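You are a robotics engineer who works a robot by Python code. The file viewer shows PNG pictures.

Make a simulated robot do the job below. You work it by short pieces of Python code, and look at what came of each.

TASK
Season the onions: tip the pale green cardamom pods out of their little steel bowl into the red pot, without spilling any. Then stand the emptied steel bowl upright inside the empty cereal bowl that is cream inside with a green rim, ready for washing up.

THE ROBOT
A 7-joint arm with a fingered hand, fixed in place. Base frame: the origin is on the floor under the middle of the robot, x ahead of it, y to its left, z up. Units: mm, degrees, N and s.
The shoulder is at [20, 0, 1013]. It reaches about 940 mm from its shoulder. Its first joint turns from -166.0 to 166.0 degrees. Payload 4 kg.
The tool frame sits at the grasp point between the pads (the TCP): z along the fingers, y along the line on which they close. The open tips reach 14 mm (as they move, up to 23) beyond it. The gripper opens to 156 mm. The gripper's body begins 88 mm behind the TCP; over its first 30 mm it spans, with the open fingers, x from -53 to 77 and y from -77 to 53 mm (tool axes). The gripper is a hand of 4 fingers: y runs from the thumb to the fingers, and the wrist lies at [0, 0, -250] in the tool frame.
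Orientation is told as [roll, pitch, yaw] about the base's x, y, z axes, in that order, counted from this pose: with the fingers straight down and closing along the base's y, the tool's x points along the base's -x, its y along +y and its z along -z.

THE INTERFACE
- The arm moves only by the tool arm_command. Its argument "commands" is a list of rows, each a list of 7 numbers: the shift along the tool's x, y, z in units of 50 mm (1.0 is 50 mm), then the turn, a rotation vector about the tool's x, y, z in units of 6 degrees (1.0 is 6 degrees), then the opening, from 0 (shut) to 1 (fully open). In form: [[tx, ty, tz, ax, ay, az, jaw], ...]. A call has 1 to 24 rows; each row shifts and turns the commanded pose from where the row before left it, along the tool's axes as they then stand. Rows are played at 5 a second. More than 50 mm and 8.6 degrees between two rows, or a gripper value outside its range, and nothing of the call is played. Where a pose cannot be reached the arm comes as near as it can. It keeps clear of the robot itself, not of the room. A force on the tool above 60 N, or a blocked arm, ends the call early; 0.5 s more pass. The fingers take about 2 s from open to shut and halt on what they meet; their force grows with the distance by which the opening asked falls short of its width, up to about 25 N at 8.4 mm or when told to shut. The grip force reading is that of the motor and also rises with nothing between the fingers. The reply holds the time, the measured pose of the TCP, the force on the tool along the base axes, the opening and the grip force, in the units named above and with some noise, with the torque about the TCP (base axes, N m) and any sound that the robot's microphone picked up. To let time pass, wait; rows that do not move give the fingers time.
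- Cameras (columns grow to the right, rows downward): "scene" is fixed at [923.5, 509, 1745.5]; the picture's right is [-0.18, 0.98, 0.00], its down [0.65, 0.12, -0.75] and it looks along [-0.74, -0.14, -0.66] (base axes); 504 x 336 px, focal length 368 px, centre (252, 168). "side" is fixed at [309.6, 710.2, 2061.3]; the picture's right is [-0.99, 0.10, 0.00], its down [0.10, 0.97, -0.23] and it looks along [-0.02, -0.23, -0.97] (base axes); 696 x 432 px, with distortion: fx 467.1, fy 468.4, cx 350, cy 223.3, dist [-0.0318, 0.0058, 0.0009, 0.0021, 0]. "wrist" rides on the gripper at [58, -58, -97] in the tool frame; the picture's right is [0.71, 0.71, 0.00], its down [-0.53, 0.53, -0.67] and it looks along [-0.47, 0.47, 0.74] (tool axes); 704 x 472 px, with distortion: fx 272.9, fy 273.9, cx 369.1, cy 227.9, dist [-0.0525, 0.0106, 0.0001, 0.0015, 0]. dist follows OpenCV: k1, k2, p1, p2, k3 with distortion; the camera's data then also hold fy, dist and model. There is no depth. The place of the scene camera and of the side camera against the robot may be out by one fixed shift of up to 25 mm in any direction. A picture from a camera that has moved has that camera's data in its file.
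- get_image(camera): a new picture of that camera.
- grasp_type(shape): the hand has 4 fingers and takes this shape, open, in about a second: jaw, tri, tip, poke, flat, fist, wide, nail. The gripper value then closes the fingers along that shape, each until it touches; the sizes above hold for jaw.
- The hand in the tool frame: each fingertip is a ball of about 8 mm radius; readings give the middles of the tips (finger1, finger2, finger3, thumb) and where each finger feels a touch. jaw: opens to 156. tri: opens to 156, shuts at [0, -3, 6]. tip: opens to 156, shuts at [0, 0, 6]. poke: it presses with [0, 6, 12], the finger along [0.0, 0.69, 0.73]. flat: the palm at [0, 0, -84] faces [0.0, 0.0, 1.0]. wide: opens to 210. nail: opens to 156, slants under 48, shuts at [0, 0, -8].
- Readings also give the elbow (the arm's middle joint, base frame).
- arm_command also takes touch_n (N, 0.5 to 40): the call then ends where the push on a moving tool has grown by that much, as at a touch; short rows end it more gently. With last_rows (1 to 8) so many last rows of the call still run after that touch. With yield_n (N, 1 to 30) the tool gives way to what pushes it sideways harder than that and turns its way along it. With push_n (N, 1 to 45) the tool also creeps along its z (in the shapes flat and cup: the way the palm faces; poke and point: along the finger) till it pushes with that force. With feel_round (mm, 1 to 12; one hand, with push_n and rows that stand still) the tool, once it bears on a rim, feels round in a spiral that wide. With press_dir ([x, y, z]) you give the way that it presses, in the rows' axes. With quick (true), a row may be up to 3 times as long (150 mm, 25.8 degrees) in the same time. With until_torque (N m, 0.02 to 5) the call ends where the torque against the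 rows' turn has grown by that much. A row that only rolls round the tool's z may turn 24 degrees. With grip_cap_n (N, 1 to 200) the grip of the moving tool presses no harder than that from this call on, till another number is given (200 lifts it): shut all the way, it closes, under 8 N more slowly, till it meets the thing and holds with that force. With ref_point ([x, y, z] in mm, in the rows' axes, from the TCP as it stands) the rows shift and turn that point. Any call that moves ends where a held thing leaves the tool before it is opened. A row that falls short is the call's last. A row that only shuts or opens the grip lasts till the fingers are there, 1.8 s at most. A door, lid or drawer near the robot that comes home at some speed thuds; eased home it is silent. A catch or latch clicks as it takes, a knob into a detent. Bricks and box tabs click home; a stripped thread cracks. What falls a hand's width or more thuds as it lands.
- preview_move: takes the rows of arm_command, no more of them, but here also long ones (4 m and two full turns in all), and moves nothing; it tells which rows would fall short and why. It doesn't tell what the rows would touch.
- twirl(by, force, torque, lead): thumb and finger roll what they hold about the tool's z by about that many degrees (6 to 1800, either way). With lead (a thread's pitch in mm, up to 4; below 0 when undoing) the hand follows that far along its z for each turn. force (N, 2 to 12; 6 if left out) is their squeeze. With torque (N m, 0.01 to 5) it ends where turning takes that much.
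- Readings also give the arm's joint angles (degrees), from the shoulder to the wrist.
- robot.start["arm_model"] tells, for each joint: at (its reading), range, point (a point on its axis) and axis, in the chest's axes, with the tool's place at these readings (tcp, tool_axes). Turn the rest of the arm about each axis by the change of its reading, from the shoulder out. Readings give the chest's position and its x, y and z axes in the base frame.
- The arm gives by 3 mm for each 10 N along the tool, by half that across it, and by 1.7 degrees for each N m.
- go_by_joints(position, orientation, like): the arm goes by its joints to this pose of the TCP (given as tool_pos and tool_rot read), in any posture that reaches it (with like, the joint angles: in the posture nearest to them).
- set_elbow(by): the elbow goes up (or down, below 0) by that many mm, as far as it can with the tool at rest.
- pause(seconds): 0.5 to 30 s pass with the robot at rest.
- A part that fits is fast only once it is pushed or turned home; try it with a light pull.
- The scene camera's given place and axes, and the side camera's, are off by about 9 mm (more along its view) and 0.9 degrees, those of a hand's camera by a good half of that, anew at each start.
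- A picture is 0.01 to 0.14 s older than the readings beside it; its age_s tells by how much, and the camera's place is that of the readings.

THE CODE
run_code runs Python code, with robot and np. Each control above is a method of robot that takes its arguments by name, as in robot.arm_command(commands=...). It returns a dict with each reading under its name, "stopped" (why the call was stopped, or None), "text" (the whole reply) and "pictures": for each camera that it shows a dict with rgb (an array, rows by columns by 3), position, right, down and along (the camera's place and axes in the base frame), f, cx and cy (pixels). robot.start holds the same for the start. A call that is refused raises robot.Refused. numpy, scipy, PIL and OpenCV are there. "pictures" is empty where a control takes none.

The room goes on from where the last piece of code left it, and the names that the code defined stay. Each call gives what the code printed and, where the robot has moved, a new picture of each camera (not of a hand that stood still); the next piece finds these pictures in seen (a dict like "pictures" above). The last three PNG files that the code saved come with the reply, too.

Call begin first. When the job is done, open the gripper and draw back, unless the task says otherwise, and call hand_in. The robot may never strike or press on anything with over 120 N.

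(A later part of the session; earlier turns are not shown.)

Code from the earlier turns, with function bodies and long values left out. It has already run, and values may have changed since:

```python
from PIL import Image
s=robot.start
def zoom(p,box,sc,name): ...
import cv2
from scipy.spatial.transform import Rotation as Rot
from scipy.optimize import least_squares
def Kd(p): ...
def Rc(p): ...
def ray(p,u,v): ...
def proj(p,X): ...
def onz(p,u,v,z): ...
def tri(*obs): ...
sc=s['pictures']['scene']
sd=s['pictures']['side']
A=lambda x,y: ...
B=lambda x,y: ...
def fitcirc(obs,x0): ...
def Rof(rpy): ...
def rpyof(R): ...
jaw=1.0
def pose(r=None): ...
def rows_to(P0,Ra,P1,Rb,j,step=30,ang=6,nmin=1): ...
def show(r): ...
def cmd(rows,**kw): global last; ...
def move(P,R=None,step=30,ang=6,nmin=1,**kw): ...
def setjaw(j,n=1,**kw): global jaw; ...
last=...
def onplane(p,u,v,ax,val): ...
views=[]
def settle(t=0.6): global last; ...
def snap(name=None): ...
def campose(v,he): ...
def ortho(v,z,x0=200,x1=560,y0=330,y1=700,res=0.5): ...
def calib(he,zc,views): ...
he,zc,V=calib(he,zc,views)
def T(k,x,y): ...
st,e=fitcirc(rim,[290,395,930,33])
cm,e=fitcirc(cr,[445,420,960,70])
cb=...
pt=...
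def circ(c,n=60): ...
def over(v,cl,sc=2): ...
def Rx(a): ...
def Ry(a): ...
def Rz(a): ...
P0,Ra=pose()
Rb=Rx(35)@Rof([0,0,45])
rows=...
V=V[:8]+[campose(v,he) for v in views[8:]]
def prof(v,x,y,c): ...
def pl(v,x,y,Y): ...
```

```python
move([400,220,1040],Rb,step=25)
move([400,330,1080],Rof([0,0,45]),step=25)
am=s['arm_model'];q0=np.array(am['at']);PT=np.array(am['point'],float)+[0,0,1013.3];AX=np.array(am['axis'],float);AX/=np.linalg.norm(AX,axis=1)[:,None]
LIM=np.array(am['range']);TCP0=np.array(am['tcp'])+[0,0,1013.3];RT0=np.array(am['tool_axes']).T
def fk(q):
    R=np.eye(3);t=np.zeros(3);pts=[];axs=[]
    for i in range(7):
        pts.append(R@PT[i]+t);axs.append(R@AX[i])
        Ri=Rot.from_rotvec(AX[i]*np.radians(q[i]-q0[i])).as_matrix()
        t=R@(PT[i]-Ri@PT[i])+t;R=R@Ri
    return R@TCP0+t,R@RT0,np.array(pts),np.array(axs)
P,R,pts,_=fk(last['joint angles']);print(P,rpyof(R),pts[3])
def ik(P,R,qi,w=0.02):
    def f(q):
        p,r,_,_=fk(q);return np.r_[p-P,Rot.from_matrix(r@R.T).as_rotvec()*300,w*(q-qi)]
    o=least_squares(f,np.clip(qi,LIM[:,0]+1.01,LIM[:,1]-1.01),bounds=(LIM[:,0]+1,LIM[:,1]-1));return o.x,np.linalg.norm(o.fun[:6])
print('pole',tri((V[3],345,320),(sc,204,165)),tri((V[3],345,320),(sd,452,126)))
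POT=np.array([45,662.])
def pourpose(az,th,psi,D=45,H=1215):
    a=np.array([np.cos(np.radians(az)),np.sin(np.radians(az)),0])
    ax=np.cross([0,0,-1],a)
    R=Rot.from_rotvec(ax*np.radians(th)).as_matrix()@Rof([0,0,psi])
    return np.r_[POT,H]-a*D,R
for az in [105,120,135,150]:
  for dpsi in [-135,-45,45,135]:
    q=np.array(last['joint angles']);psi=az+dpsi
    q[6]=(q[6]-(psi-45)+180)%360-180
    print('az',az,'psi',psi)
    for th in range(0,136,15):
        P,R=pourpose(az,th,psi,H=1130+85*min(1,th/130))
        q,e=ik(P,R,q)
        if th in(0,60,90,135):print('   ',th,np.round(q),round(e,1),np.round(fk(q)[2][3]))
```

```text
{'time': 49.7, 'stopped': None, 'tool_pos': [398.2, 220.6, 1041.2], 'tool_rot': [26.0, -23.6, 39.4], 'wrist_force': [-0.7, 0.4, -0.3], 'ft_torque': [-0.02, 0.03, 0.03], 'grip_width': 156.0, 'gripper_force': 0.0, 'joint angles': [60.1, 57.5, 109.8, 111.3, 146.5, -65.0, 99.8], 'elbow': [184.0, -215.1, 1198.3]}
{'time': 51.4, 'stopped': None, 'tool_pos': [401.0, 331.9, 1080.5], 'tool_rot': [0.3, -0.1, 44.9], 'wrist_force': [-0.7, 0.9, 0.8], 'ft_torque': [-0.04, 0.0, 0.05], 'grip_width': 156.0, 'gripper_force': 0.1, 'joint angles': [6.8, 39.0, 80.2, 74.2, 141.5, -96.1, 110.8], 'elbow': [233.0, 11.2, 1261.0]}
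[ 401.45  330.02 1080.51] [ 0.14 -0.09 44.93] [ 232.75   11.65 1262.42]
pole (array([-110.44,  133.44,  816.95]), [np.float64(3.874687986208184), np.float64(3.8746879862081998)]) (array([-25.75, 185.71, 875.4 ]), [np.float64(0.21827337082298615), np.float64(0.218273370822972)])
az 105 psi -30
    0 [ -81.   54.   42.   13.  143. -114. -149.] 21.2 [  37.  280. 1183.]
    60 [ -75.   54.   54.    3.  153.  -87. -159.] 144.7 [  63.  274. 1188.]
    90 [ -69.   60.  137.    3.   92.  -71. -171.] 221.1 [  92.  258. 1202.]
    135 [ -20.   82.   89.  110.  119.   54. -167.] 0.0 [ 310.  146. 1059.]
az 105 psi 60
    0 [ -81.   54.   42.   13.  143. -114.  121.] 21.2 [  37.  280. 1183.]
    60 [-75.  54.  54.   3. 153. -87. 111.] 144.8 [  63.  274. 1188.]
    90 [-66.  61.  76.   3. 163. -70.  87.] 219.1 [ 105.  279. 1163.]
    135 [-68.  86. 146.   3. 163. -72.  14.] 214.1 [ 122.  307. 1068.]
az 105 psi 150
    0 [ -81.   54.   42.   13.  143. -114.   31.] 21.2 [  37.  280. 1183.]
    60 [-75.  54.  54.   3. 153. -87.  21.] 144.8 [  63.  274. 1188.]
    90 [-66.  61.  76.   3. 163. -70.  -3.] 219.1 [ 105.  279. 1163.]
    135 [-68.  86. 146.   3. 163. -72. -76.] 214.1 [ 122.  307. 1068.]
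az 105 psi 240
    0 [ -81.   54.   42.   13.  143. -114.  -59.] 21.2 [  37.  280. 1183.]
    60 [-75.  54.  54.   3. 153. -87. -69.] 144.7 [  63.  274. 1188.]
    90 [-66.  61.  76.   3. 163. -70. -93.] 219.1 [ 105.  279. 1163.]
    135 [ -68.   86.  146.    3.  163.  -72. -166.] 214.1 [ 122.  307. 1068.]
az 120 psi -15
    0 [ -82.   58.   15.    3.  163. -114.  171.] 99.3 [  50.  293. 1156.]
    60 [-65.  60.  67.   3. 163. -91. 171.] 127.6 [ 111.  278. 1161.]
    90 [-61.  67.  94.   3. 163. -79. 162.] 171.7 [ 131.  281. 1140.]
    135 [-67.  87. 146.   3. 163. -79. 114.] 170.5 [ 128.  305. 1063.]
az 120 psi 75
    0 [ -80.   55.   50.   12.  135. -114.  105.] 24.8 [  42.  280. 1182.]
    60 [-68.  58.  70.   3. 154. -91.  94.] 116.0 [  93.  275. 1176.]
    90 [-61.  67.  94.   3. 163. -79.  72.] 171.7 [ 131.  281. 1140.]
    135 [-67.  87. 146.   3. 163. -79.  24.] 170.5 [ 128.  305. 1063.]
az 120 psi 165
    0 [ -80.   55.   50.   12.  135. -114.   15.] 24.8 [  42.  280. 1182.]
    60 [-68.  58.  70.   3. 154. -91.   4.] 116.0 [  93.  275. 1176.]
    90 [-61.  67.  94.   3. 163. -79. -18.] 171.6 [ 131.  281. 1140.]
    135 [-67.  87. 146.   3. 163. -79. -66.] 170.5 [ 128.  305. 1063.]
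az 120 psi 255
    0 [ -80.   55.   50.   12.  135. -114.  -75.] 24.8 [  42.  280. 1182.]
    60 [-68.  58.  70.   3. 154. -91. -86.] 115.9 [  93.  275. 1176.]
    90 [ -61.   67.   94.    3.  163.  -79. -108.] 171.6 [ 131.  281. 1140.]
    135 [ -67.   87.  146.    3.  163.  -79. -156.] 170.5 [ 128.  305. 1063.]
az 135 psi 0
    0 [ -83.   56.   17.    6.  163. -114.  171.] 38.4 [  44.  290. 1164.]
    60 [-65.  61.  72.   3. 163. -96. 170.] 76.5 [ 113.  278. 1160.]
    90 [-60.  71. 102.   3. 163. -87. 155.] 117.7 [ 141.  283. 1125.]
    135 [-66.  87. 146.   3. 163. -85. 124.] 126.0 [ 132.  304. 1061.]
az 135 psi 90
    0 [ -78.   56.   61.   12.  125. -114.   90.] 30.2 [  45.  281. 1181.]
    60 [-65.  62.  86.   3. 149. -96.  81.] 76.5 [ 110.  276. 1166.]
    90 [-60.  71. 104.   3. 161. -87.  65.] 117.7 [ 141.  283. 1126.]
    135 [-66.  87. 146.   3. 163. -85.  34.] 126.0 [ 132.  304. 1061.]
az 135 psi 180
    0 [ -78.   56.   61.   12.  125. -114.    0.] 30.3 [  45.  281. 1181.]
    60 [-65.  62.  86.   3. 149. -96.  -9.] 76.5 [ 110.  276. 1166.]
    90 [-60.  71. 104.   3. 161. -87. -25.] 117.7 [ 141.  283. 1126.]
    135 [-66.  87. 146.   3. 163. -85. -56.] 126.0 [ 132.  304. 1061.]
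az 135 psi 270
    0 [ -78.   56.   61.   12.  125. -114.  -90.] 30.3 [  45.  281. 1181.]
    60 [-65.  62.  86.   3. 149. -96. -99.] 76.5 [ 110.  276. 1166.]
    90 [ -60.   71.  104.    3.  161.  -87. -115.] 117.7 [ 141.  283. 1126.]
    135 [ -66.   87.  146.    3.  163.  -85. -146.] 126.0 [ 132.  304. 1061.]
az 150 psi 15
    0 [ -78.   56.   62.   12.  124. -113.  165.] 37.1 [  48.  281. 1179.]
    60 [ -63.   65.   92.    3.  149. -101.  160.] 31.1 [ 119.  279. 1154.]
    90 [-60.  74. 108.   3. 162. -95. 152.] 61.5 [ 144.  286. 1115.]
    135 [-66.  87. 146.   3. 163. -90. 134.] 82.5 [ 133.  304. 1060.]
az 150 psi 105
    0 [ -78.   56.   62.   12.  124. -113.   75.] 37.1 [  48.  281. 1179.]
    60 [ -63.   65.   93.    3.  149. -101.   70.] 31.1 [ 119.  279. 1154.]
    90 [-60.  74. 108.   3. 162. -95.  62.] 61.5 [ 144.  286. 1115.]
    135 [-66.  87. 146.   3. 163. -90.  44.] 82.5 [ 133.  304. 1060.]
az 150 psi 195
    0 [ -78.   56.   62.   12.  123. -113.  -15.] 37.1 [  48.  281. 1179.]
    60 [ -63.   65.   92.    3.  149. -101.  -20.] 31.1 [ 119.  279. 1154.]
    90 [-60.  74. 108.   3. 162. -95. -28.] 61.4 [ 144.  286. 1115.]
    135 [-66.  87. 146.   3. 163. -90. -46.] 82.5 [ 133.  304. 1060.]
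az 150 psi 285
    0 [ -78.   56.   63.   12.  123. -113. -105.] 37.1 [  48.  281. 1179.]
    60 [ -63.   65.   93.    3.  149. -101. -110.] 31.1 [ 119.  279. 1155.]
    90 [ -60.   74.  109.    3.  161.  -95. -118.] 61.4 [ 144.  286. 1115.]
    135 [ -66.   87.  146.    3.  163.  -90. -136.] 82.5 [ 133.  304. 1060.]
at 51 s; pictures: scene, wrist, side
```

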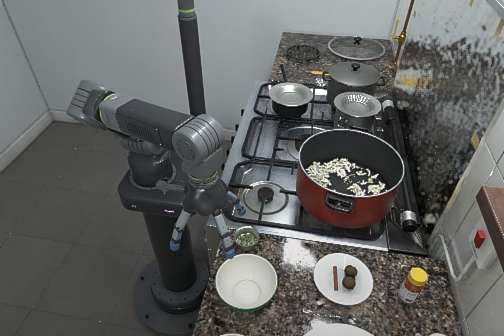

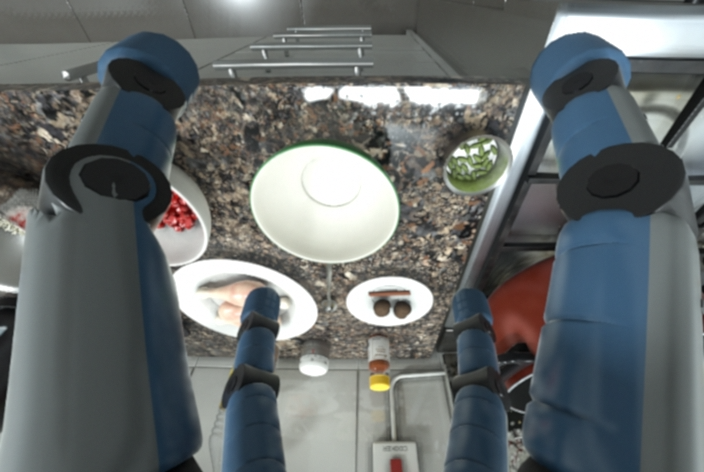

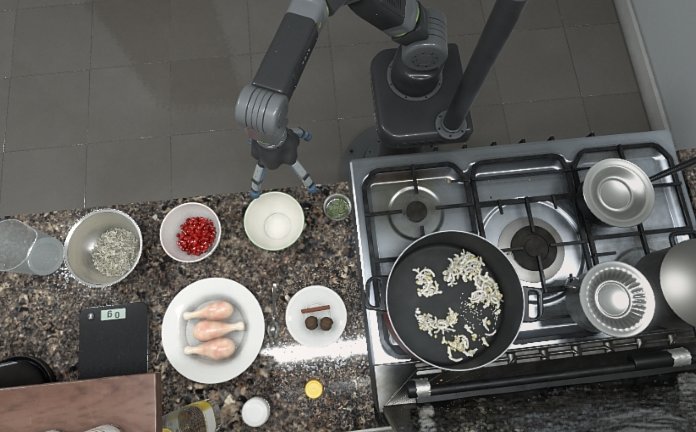

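```python
LIM2=LIM.copy();LIM2[3,0]=25
def ik(P,R,qi,w=0.02):
    def f(q):
        p,r,_,_=fk(q);m=np.maximum(0,abs(q-LIM2.mean(1))-(np.diff(LIM2)[:,0]/2-15))
        return np.r_[p-P,Rot.from_matrix(r@R.T).as_rotvec()*300,w*(q-qi),0.03*m]
    o=least_squares(f,np.clip(qi,LIM2[:,0]+1.01,LIM2[:,1]-1.01),bounds=(LIM2[:,0]+1,LIM2[:,1]-1));return o.x,np.linalg.norm(o.fun[:6])
for az in [90,105,120,135,150,165]:
    q=np.array(last['joint angles']);psi=az-45
    q[6]=(q[6]-(psi-45)+180)%360-180
    print('az',az,'psi',psi)
    q,e=ik(np.array([260,420,1110.]),Rof([0,0,psi]),q);print('    s',np.round(q),round(e,1))
    for th in range(30,136,5):
        P,R=pourpose(az,th,psi,H=1120+95*max(0,(th-70)/60))
        q,e=ik(P,R,q)
        if th in(30,60,90,105,120,135):print('   ',th,np.round(q),round(e,1),np.round(fk(q)[2][3]))
```

```text
az 90 psi 45
    s [-10.  34.  81.  74. 146. -98. 128.] 0.0
    30 [-38.  34.  77.  76. 136. -66. 157.] 0.0 [ 148.  145. 1278.]
    60 [ -9.   9.  82. 109. 147. -11. 160.] 0.0 [  70.   46. 1334.]
    90 [-163.   18.  -84.  123.  163.   40.  166.] 2.5 [ -68.   66. 1322.]
    105 [-16.  25.  72. 124. 163.  54. 122.] 30.6 [ 153.   76. 1303.]
    120 [-22.  95. 102. 121. 154.  52.  53.] 0.0 [307. 157. 995.]
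    135 [-29. 107. 105. 114. 126.  46.  61.] 0.0 [277. 184. 925.]
az 105 psi 60
    s [-10.  34.  81.  74. 146. -98. 113.] 0.0
    30 [-35.  38.  79.  74. 142. -66. 136.] 0.0 [ 167.  147. 1267.]
    60 [ -6.  35.  93. 105. 139. -20. 141.] 0.0 [ 199.   55. 1282.]
    90 [ -3.  30.  85. 119. 144.  28. 137.] 0.0 [ 182.   45. 1295.]
    105 [ -9.  38.  80. 120. 145.  45. 127.] 0.0 [ 216.   68. 1267.]
    120 [-13.  61.  85. 117. 137.  51. 109.] 0.0 [ 291.  103. 1166.]
    135 [-20.  88.  94. 110. 118.  48.  99.] 0.0 [ 312.  148. 1027.]
az 120 psi 75
    s [-10.  34.  81.  74. 146. -98.  98.] 0.0
    30 [-36.  43.  79.  67. 146. -71. 117.] 0.0 [ 182.  163. 1247.]
    60 [-10.  51.  95.  96. 148. -32. 113.] 0.0 [ 262.   80. 1219.]
    90 [ -6.  74. 101. 109. 142.  -5. 102.] 0.0 [ 326.   67. 1111.]
    105 [-10.  91. 105. 110. 135.   1.  94.] 0.0 [ 335.   91. 1017.]
    120 [-21. 114. 117. 108. 126.  -2.  82.] 0.0 [292. 138. 894.]
    135 [-29. 117. 125. 103. 163.  -5.  41.] 45.2 [268. 171. 885.]
az 135 psi 90
    s [-10.  34.  81.  74. 146. -98.  83.] 0.0
    30 [-42.  49.  78.  55. 148. -81.  98.] 0.0 [ 182.  195. 1221.]
    60 [-18.  64.  98.  82. 150. -51.  95.] 0.0 [ 285.  125. 1160.]
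    90 [-14.  89. 109.  93. 149. -32.  83.] 0.0 [ 326.  115. 1031.]
    105 [-19. 103. 116.  95. 149. -28.  74.] 0.0 [314. 134. 956.]
    120 [-27. 116. 125.  94. 153. -26.  60.] 0.0 [275. 164. 889.]
    135 [-36. 117. 133.  87. 163. -29.  47.] 36.0 [248. 199. 888.]
az 150 psi 105
    s [-10.  34.  81.  74. 146. -98.  68.] 0.0
    30 [-54.  56.  76.  32. 146. -95.  80.] 0.0 [ 151.  245. 1187.]
    60 [-30.  71. 101.  61. 151. -71.  80.] 0.0 [ 266.  185. 1125.]
    90 [-27.  94. 118.  72. 150. -58.  74.] 0.0 [ 295.  178. 1008.]
    105 [-31. 105. 126.  75. 151. -54.  70.] 0.0 [280. 190. 950.]
    120 [-37. 114. 134.  76. 155. -50.  62.] 0.0 [250. 207. 905.]
    135 [-46. 117. 142.  71. 163. -50.  52.] 12.8 [215. 234. 892.]
az 165 psi 120
    s [-10.  34.  81.  74. 146. -98.  53.] 0.0
    30 [ -58.   59.   76.   26.  147. -101.   65.] 26.6 [ 141.  259. 1174.]
    60 [-50.  72.  98.  26. 152. -97.  64.] 5.2 [ 188.  261. 1120.]
    90 [-45.  89. 124.  38. 151. -87.  66.] 0.0 [ 227.  253. 1038.]
    105 [-46.  98. 135.  44. 152. -81.  66.] 0.0 [226. 254. 994.]
    120 [-49. 105. 141.  49. 158. -74.  63.] 0.0 [214. 258. 956.]
    135 [-52. 112. 146.  57. 163. -66.  60.] 12.9 [198. 258. 918.]
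at 51 s; pictures: none, as the robot has not moved
```

```python
SP=[]
for d in [(1,0),(0,1),(-1,0),(0,-1)]:
    for rad,z,r in [(40,6,9),(48,-5,10),(56,-16,10),(61,-33,10),(66,-50,11),(53,-72,11),(40,-95,12),(30,-115,26)]:
        SP.append([d[0]*rad,d[1]*rad,z,r])
for z in range(-140,-261,-15): SP.append([0,0,z,45 if z>-200 else 55])
SP.append([58,-58,-97,28]);SP.append([0,0,10,38])
SP=np.array(SP,float)
PR,PZ=151,1050
def clear_pot(P,R):
    C=P+SP[:,:3]@R.T
    dr=np.linalg.norm(C[:,:2]-POT,axis=1)-PR;dz=np.maximum(0,C[:,2]-PZ)
    return (np.hypot(dr,dz)-SP[:,3]).min()
for D in [40,55,70]:
    out=[]
    for th in [30,45,60,75,90,100,110,120,130,140]:
        H=1300
        while H>1000 and clear_pot(*pourpose(112,th,112-135,D,H))>20:H-=2
        out.append((th,H))
    print(D,out)
setjaw(0.45)
move([345,505,1000],Rof([0,0,45]),step=25)
move([345,505,930],Rof([0,0,45]),step=20);settle();show(last)
r=move([345,505,900],Rof([0,0,45]),step=2,touch_n=2.5);print(r['text'])
print(settle()['text'])
```

```text
40 [(30, 1002), (45, 1038), (60, 1064), (75, 1086), (90, 1116), (100, 1136), (110, 1158), (120, 1190), (130, 1240), (140, 1298)]
55 [(30, 1052), (45, 1072), (60, 1088), (75, 1098), (90, 1112), (100, 1134), (110, 1154), (120, 1180), (130, 1226), (140, 1280)]
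70 [(30, 1064), (45, 1078), (60, 1094), (75, 1110), (90, 1118), (100, 1128), (110, 1150), (120, 1170), (130, 1202), (140, 1262)]
{'time': 55.8, 'stopped': None, 'tool_pos': [348.6, 503.4, 999.0], 'tool_rot': [-0.1, 0.0, 44.8], 'wrist_force': [0.2, 1.1, -0.2], 'ft_torque': [0.01, 0.0, -0.02], 'grip_width': 70.3, 'gripper_force': 0.1, 'joint angles': [-28.1, 53.7, 67.1, 55.1, 131.9, -94.8, 122.6], 'elbow': [242.8, 155.4, 1193.3]}
{'time': 57.0, 'stopped': None, 'tool_pos': [343.2, 504.2, 932.4], 'tool_rot': [-0.2, -0.1, 44.8], 'wrist_force': [-0.6, 1.2, 1.8], 'ft_torque': [-0.09, -0.06, -0.04], 'grip_width': 69.2, 'gripper_force': 0.0, 'joint angles': [-25.0, 55.8, 65.6, 65.2, 130.8, -85.8, 126.2], 'elbow': [257.5, 148.3, 1182.3]}
{'time': 57.6, 'stopped': None, 'tool_pos': [343.2, 504.1, 932.2], 'tool_rot': [-0.2, -0.1, 44.8], 'wrist_force': [-1.3, 0.8, 0.8], 'ft_torque': [-0.08, -0.07, -0.01], 'grip_width': 69.1, 'gripper_force': 0.0, 'joint angles': [-25.0, 55.8, 65.6, 65.2, 130.8, -85.8, 126.2], 'elbow': [257.5, 148.3, 1182.3]}
STOPPED time: 60.4
tool_pos: [345.3, 505.3, 912.2]
tool_rot: [0.0, 0.2, 45.3]
wrist_force: [0.3, -0.3, -0.1]
ft_torque: [-0.01, 0.0, -0.01]
grip_width: 69.0
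gripper_force: 0.1
shape: jaw
fingertips: [[43.3, 0.1, 6.5], [-0.1, 42.4, 6.2], [-42.8, 0.1, 5.8], [0.1, -43.4, 6.6]]
joint angles: [-24.9, 57.1, 64.9, 65.9, 130.4, -84.3, 125.8]
elbow: [261.4, 149.0, 1177.9]
joints allow a turn about the tool's z of: [50.0, -300.0]
chest position: [0.3, 0.1, 1013.3]
chest axes: [[1.0, 0.0, 0.0], [0.0, 1.0, 0.0], [0.0, 0.0, 1.0]]
stopped in row 12: the force on the tool changed by as much as was asked; the commanded pose now lies on the row's line, as far along as the tool got
{'time': 60.4, 'stopped': "stopped in row 12: the force on the tool changed by as much as was asked; the commanded pose now lies on the row's line, as far along as the tool got", 'tool_pos': [345.3, 505.3, 912.2], 'tool_rot': [0.0, 0.2, 45.3], 'wrist_force': [0.3, -0.3, -0.1], 'ft_torque': [-0.01, 0.0, -0.01], 'grip_width': 69.0, 'gripper_force': 0.1, 'joint angles': [-24.9, 57.1, 64.9, 65.9, 130.4, -84.3, 125.8], 'elbow': [261.4, 149.0, 1177.9]}
time: 60.4
tool_pos: [345.3, 505.3, 912.2]
tool_rot: [0.0, 0.2, 45.3]
wrist_force: [0.3, -0.3, -0.1]
ft_torque: [-0.01, 0.0, -0.01]
grip_width: 69.0
gripper_force: 0.1
shape: jaw
fingertips: [[43.3, 0.1, 6.5], [-0.1, 42.4, 6.2], [-42.8, 0.1, 5.8], [0.1, -43.4, 6.6]]
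joint angles: [-24.9, 57.1, 64.9, 65.9, 130.4, -84.3, 125.8]
elbow: [261.4, 149.0, 1177.9]
joints allow a turn about the tool's z of: [50.0, -300.0]
chest position: [0.3, 0.1, 1013.3]
chest axes: [[1.0, 0.0, 0.0], [0.0, 1.0, 0.0], [0.0, 0.0, 1.0]]
stopped in row 12: the force on the tool changed by as much as was asked; the commanded pose now lies on the row's line, as far along as the tool got
time: 61.0
tool_pos: [345.2, 505.4, 912.4]
tool_rot: [0.1, 0.2, 45.3]
wrist_force: [0.9, -0.2, -1.0]
mean force: [-0.6, 0.0, 0.28]
ft_torque: [0.03, 0.0, -0.02]
grip_width: 69.0
gripper_force: 0.2
shape: jaw
fingertips: [[43.3, 0.1, 6.5], [-0.1, 42.4, 6.2], [-42.8, 0.1, 5.8], [0.1, -43.4, 6.6]]
joint angles: [-24.9, 57.1, 64.9, 65.9, 130.4, -84.3, 125.8]
elbow: [260.0, 148.8, 1175.1]
chest position: [0.3, 0.1, 1013.3]
chest axes: [[1.0, 0.0, 0.0], [0.0, 1.0, 0.0], [0.0, 0.0, 1.0]]
at 61 s; pictures: scene, wrist, side
```

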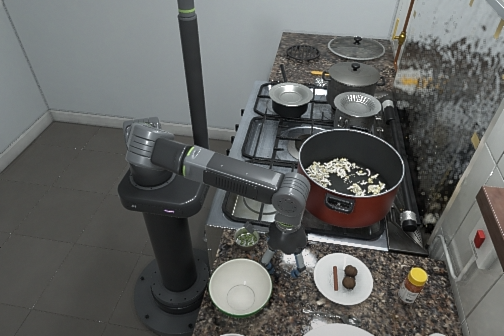

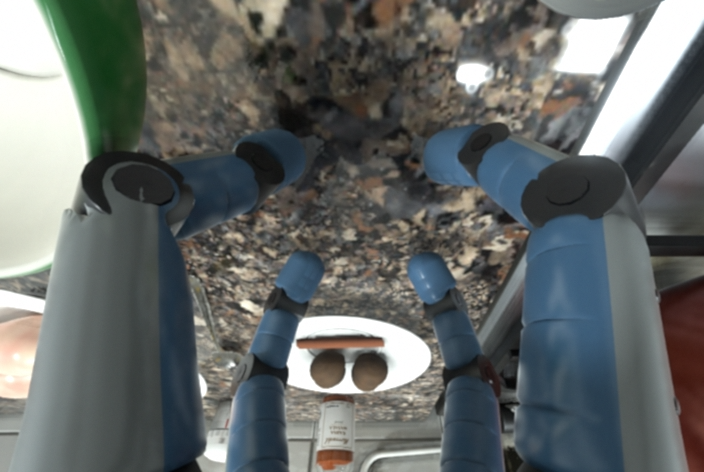

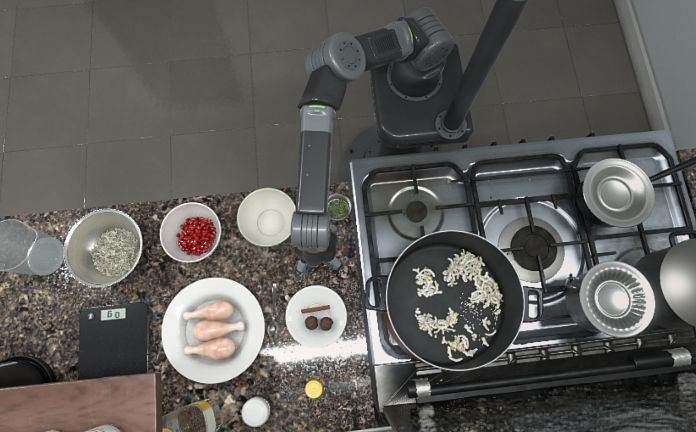

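```python
move([340,509,920],Rof([0,0,45]),step=4)
move([338,509,1010],Rof([0,0,45]),step=15)
setjaw(1.0)
move([400,400,1070],Rof([0,0,45]),step=25);snap()
move([400,400,1070],Rof([0,0,120]),ang=8);snap()
V=V[:10]+[campose(v,he) for v in views[10:]]
Image.fromarray(over(V[10],[st,cm,cb])).save('a.png')
Image.fromarray(over(V[11],[st,cm,cb])).save('b.png')
```

```text
{'time': 62.1, 'stopped': None, 'tool_pos': [338.6, 507.8, 920.0], 'tool_rot': [-0.1, -0.1, 44.8], 'wrist_force': [-0.1, -0.1, -0.1], 'ft_torque': [0.0, 0.0, -0.02], 'grip_width': 69.0, 'gripper_force': 0.1, 'joint angles': [-25.5, 56.2, 65.1, 66.1, 130.6, -84.6, 127.1], 'elbow': [256.0, 148.8, 1183.4]}
{'time': 64.0, 'stopped': None, 'tool_pos': [339.3, 509.5, 1011.7], 'tool_rot': [-0.1, -0.1, 44.8], 'wrist_force': [-0.2, -0.1, -0.2], 'ft_torque': [0.0, 0.0, 0.01], 'grip_width': 69.0, 'gripper_force': 0.1, 'joint angles': [-30.4, 52.7, 66.2, 53.0, 132.8, -96.2, 122.9], 'elbow': [232.9, 165.3, 1199.5]}
{'time': 67.3, 'stopped': None, 'tool_pos': [397.2, 400.6, 1070.5], 'tool_rot': [0.0, 0.1, 45.2], 'wrist_force': [-0.1, -1.1, 0.8], 'ft_torque': [0.01, -0.01, -0.02], 'grip_width': 155.4, 'gripper_force': 0.0, 'joint angles': [-11.3, 44.2, 71.2, 60.9, 138.2, -98.9, 112.9], 'elbow': [246.1, 83.4, 1236.0]}
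10 [ 397.   400.3 1070.3] [ 0.   0.1 45.2] [ 398.2  318.8 1168.3]
{'time': 70.5, 'stopped': None, 'tool_pos': [403.3, 400.6, 1068.9], 'tool_rot': [0.0, -0.4, 120.0], 'wrist_force': [-0.5, -0.1, 0.0], 'ft_torque': [0.0, 0.0, 0.02], 'grip_width': 155.4, 'gripper_force': 0.1, 'joint angles': [-9.1, 50.8, 82.9, 60.6, 128.1, -102.8, 41.7], 'elbow': [265.2, 77.1, 1215.9]}
11 [ 403.3  400.5 1068.8] [  0.   -0.4 119.9] [ 483.1  380.  1166.6]
at 71 s; pictures: scene, wrist, side, a.png, b.png
```

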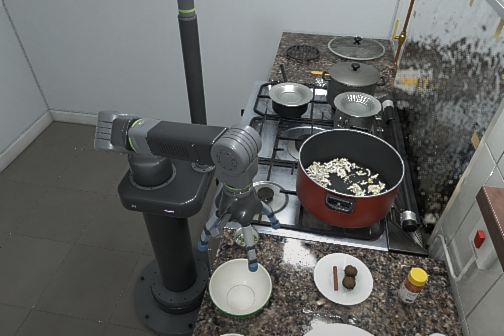

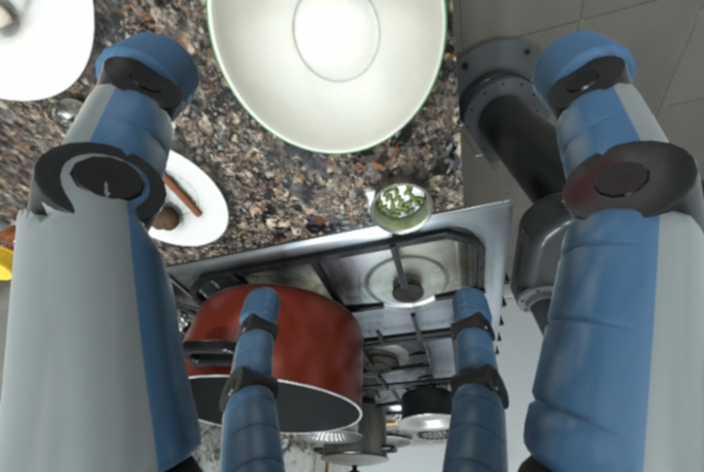

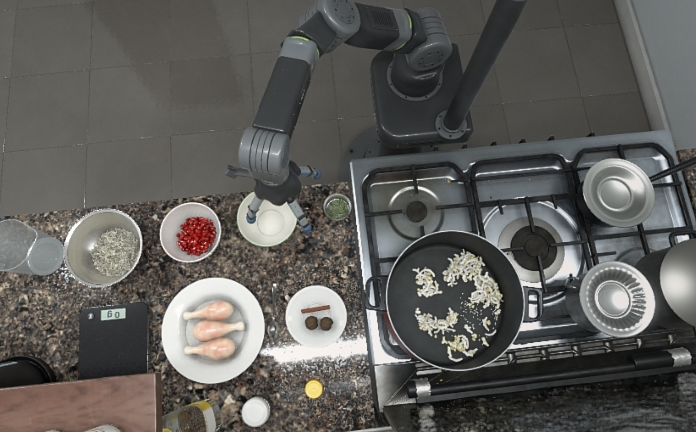

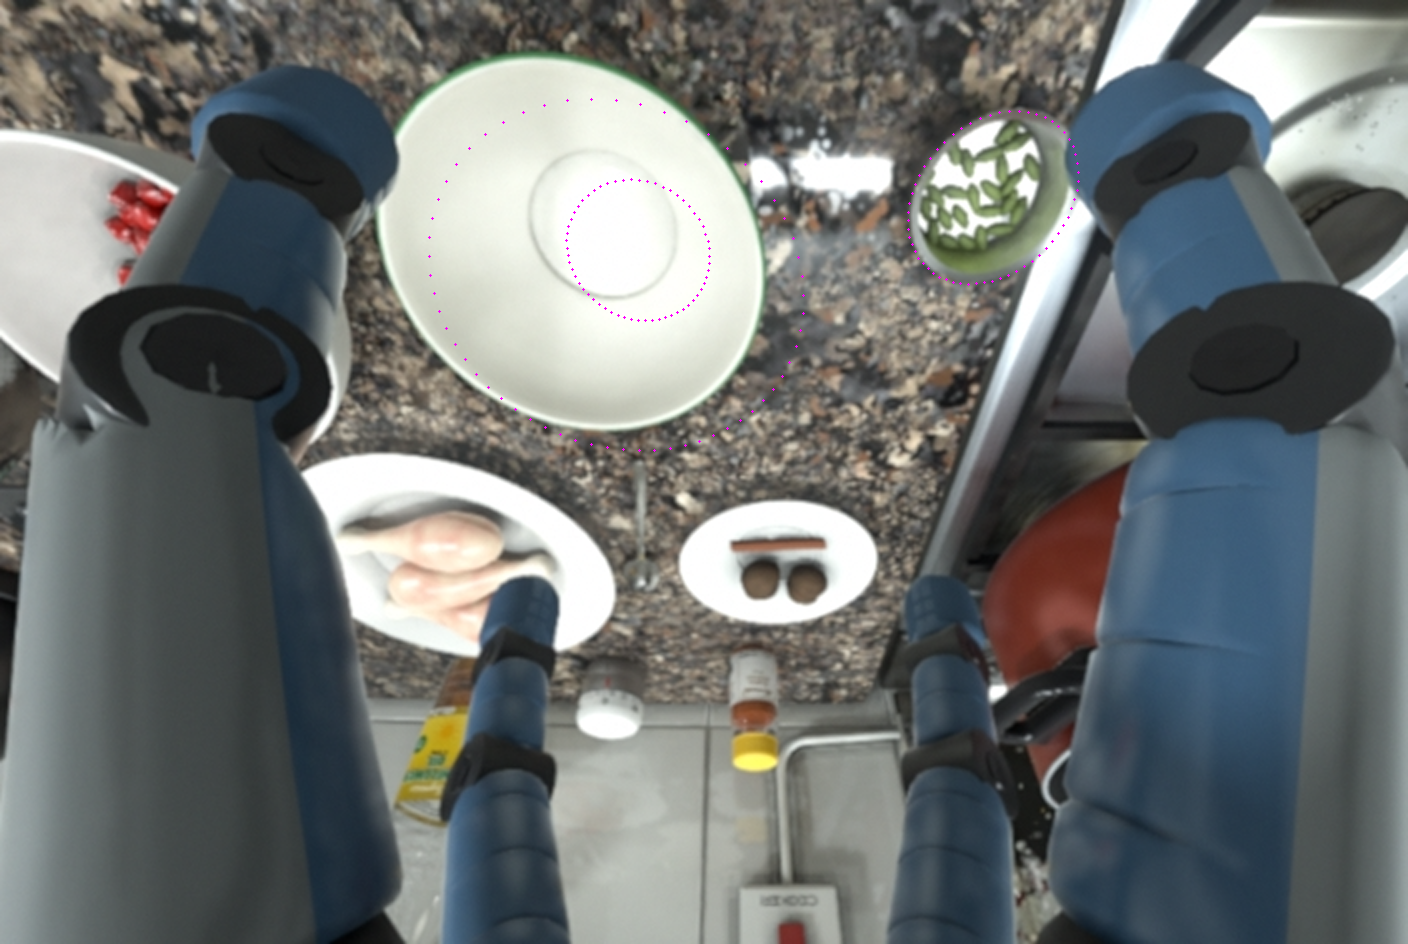

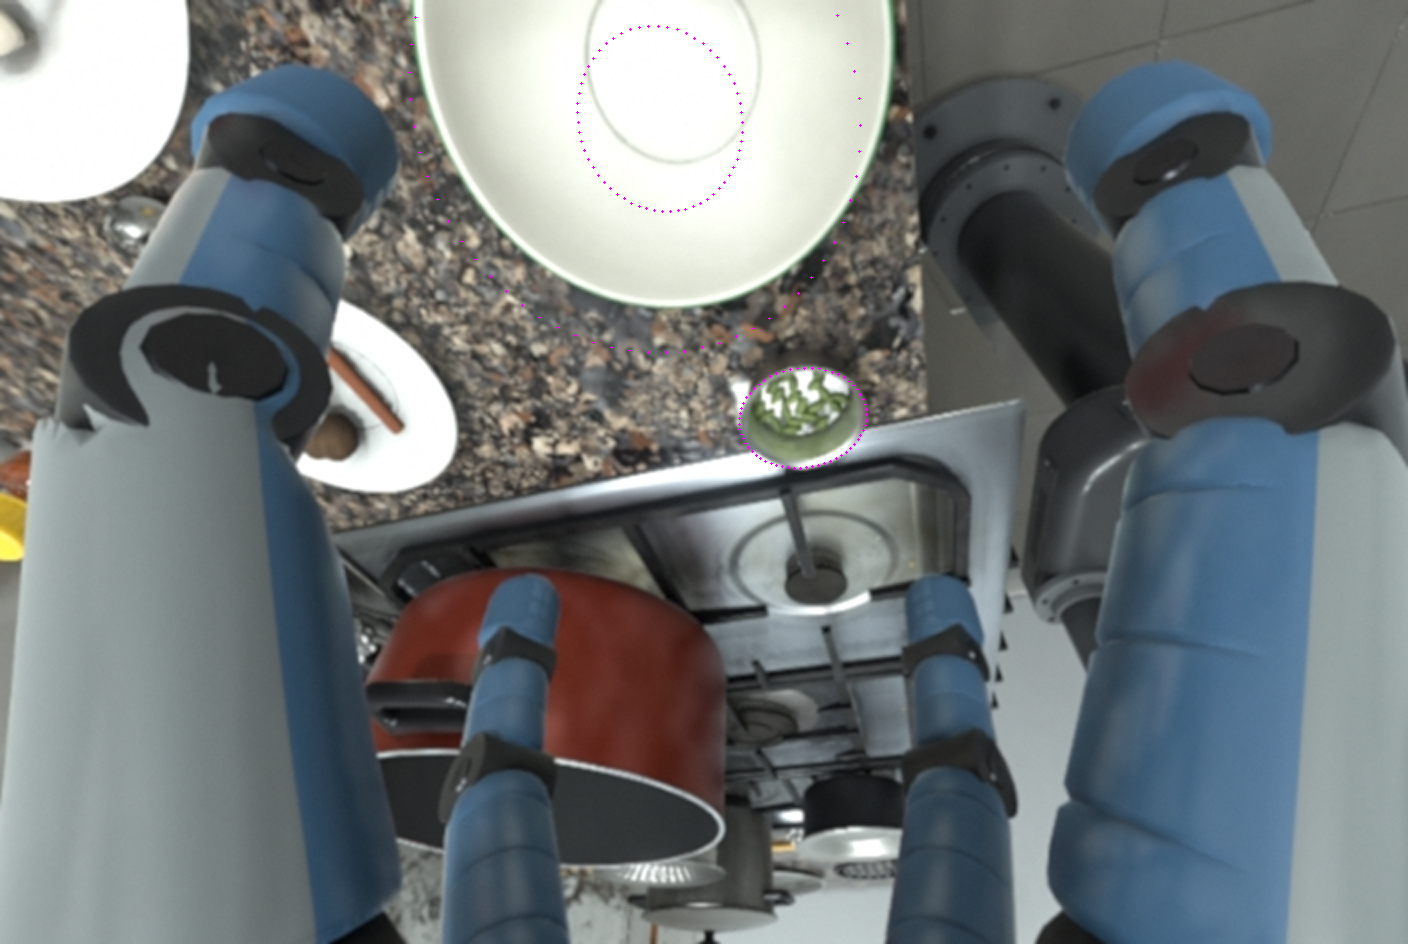

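```python
H2=lambda k,x,y:(V[k],x/2-.5,y/2-.5)
cm2,e=fitcirc([H2(10,378,220),H2(10,540,53),H2(10,765,270),H2(10,605,431),H2(10,700,120),H2(10,460,360),H2(10,720,380),H2(11,415,30),H2(11,893,50),H2(11,675,308),H2(11,500,238),H2(11,830,228)],cm);print(cm2,e)
cb2,e=fitcirc([H2(10,529,215),H2(10,595,150),H2(10,677,235),H2(10,612,297),H2(11,587,55),H2(11,760,65),H2(11,680,162)],cb);print(cb2,e)
print('shift',cm2[:2]-cm[:2])
CREAM=cm2[:2].copy()
def spheres(j):
    t=8+78*j;S=[]
    for d in [(1,0),(0,1),(-1,0),(0,-1)]:
        dj=57.7+(t-43)*0.5;mj=66+(t-43)*0.12
        for rad,z,r in [(t,6,9),((t+dj)/2,-5,10),(dj,-16,10),((dj+mj)/2,-33,10),(mj,-50,11),((mj+40)/2,-72,11),(40,-95,12),(30,-115,26)]:
            S.append([d[0]*rad,d[1]*rad,z,r])
    for z in range(-140,-261,-15): S.append([0,0,z,45 if z>-200 else 55])
    S.append([58,-58,-97,28])
    return np.array(S,float)
def clear(P,R,j):
    S=spheres(j);C=P+S[:,:3]@R.T;r=S[:,3]
    def cyl(c,rad,zt,hollow=False):
        dr=np.linalg.norm(C[:,:2]-c,axis=1)-rad
        if not hollow: dr=np.maximum(dr,0)
        return (np.hypot(dr,np.maximum(0,C[:,2]-zt))-r).min()
    return dict(pot=cyl(POT,PR,PZ,True),handle=cyl(POT+[165,0],50,1035),cream=cyl(CREAM,76,967),top=(C[:,2]-r).min()-898)
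def check(P1,Rb,j=None,P0=None,Ra=None):
    j=jaw if j is None else j
    if P0 is None:P0,Ra=pose()
    rv=Rot.from_matrix(Ra.T@Rb).as_rotvec();m={}
    for t in np.linspace(0,1,21):
        for k,v in clear(P0+t*(np.array(P1)-P0),Ra@Rot.from_rotvec(rv*t).as_matrix(),j).items(): m[k]=min(m.get(k,1e9),round(v))
    return m
def smove(P,R=None,mc=12,**kw):
    R=pose()[1] if R is None else R
    m=check(P,R);print('clear',m)
    assert min(m.values())>=mc
    return move(P,R,**kw)
setjaw(0.42)
smove([300,400,1080],Rof([0,0,180]),ang=7)
smove([280,420,1100],Rof([0,0,247]),ang=7)
AZ=112;PSI=247
Hs={0:1100,30:1125,45:1125,60:1125,75:1125,90:1130,100:1140,110:1158,120:1184,130:1222,140:1275}
def pp(th,D=60):
    return pourpose(AZ,th,PSI,D,np.interp(th,list(Hs),list(Hs.values())))
P0,Ra=pose();rows=[]
way=[(np.array([170,480,1120.]),pp(15)[1]),pp(35,110),pp(50)]+[pp(t) for t in (75,90,100,110,120,130)]
for P,R in way:
    print(P,check(P,R,P0=P0,Ra=Ra));rows+=rows_to(P0,Ra,P,R,jaw,step=100,ang=12);P0,Ra=P,R
print(len(rows),robot.preview_move(commands=rows)['text'])
```

```text
[458.3  413.1  958.47  75.06] [ 1.5 -0.  -1.   2.4  0.2 -4.  -2.  -0.3  1.2 -0.4  2.8 -0.5]
[459.15 412.04 903.06  34.56] [ 0.2 -0.4  0.7  0.2 -0.3  0.3 -0.6]
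shift [ 15.98 -10.5 ]
clear {'pot': 172, 'handle': 175, 'cream': 87, 'top': 156}
{'time': 75.6, 'stopped': None, 'tool_pos': [300.1, 398.7, 1080.4], 'tool_rot': [0.2, 0.3, -179.8], 'wrist_force': [-0.1, 0.0, 0.7], 'ft_torque': [0.01, 0.04, 0.0], 'grip_width': 65.5, 'gripper_force': 0.0, 'joint angles': [-3.6, 51.5, 98.8, 78.5, 126.9, -104.3, -0.3], 'elbow': [270.3, 53.0, 1220.0]}
clear {'pot': 140, 'handle': 166, 'cream': 107, 'top': 167}
{'time': 78.1, 'stopped': None, 'tool_pos': [280.6, 422.2, 1099.6], 'tool_rot': [0.0, -0.3, -113.0], 'wrist_force': [0.1, -0.3, -0.7], 'ft_torque': [-0.03, 0.03, 0.02], 'grip_width': 65.5, 'gripper_force': 0.1, 'joint angles': [-9.7, 48.9, 95.9, 73.0, 129.0, -105.7, -66.5], 'elbow': [254.7, 76.5, 1231.7]}
[ 170.  480. 1120.] {'pot': 71, 'handle': 120, 'cream': 133, 'top': 186}
[  86.21  560.01 1125.  ] {'pot': 45, 'handle': 106, 'cream': 217, 'top': 197}
[  67.48  606.37 1125.  ] {'pot': 47, 'handle': 88, 'cream': 288, 'top': 192}
[  67.48  606.37 1125.  ] {'pot': 37, 'handle': 76, 'cream': 262, 'top': 182}
[  67.48  606.37 1130.  ] {'pot': 34, 'handle': 72, 'cream': 220, 'top': 175}
[  67.48  606.37 1140.  ] {'pot': 27, 'handle': 70, 'cream': 201, 'top': 142}
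[  67.48  606.37 1158.  ] {'pot': 24, 'handle': 70, 'cream': 192, 'top': 116}
[  67.48  606.37 1184.  ] {'pot': 24, 'handle': 76, 'cream': 191, 'top': 101}
[  67.48  606.37 1222.  ] {'pot': 21, 'handle': 91, 'cream': 192, 'top': 101}
15 every row is in reach
fingertips at the last pose, as now bent (base frame): [[98.0, 602.0, 1249.0], [85.0, 638.0, 1206.0], [32.0, 616.0, 1207.0], [45.0, 581.0, 1250.0]]
at 78 s; pictures: scene, wrist, side
```

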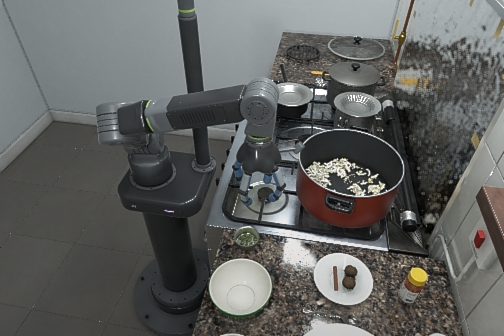

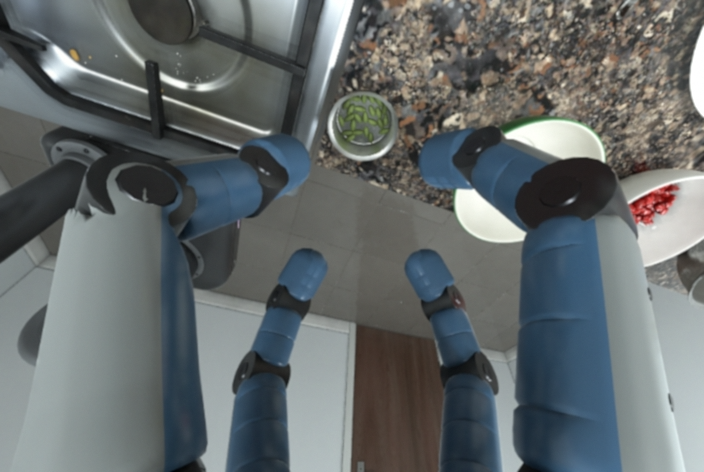

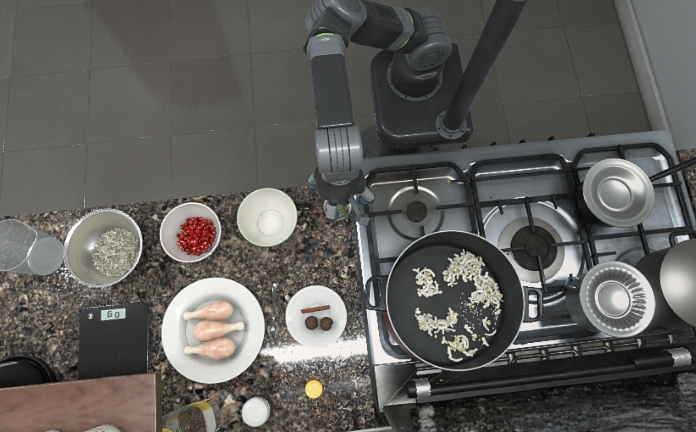

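```python
up=np.array([0,0,25.])
for P,R in way[:4]:
    smove(P+up,R,step=20,ang=5);snap()
V=V[:12]+[campose(v,he) for v in views[12:]]
Image.fromarray(over(V[14],[pt])).save('a.png')
Image.fromarray(over(V[15],[pt])).save('b.png')
```

```text
clear {'pot': 94, 'handle': 137, 'cream': 133, 'top': 186}
{'time': 80.1, 'stopped': None, 'tool_pos': [169.3, 477.8, 1145.6], 'tool_rot': [-11.0, 10.9, -114.1], 'wrist_force': [-1.0, -0.2, -0.3], 'ft_torque': [-0.03, -0.03, 0.01], 'grip_width': 65.5, 'gripper_force': 0.0, 'joint angles': [-11.6, 46.2, 104.3, 77.4, 134.8, -93.7, -54.3], 'elbow': [238.7, 80.7, 1245.4]}
12 [ 169.5  477.9 1145.5] [ -11.    10.9 -114.1] [ 148.1  527.2 1261.3]
clear {'pot': 70, 'handle': 122, 'cream': 235, 'top': 222}
{'time': 82.4, 'stopped': None, 'tool_pos': [87.2, 559.8, 1150.1], 'tool_rot': [-26.2, 23.6, -118.8], 'wrist_force': [0.3, -0.8, -0.3], 'ft_torque': [-0.04, -0.02, 0.02], 'grip_width': 65.5, 'gripper_force': 0.0, 'joint angles': [-15.6, 48.8, 105.6, 84.2, 131.5, -71.0, -45.3], 'elbow': [238.0, 100.6, 1235.2]}
13 [  87.2  559.7 1150.3] [ -26.3   23.7 -118.8] [  83.   573.1 1277.1]
clear {'pot': 72, 'handle': 106, 'cream': 303, 'top': 217}
{'time': 84.5, 'stopped': None, 'tool_pos': [66.3, 608.0, 1150.4], 'tool_rot': [-40.4, 32.9, -125.2], 'wrist_force': [0.1, 0.1, -0.5], 'ft_torque': [-0.01, 0.01, 0.02], 'grip_width': 65.5, 'gripper_force': 0.1, 'joint angles': [-14.3, 53.5, 105.4, 91.3, 125.4, -51.4, -41.9], 'elbow': [256.3, 97.7, 1214.8]}
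14 [  66.4  607.9 1150.4] [ -40.4   32.9 -125.2] [  75.4  588.3 1275.8]
clear {'pot': 61, 'handle': 94, 'cream': 280, 'top': 207}
{'time': 86.6, 'stopped': None, 'tool_pos': [66.6, 606.3, 1149.1], 'tool_rot': [-68.9, 43.3, -143.4], 'wrist_force': [-0.6, -0.1, 0.5], 'ft_torque': [-0.02, -0.01, -0.02], 'grip_width': 65.6, 'gripper_force': 0.1, 'joint angles': [-0.8, 56.8, 103.5, 111.0, 111.0, -14.8, -30.2], 'elbow': [286.3, 40.9, 1199.2]}
15 [  66.7  606.3 1149.2] [ -68.9   43.3 -143.4] [  94.9  540.8 1254.8]
at 87 s; pictures: scene, wrist, side, a.png, b.png
```

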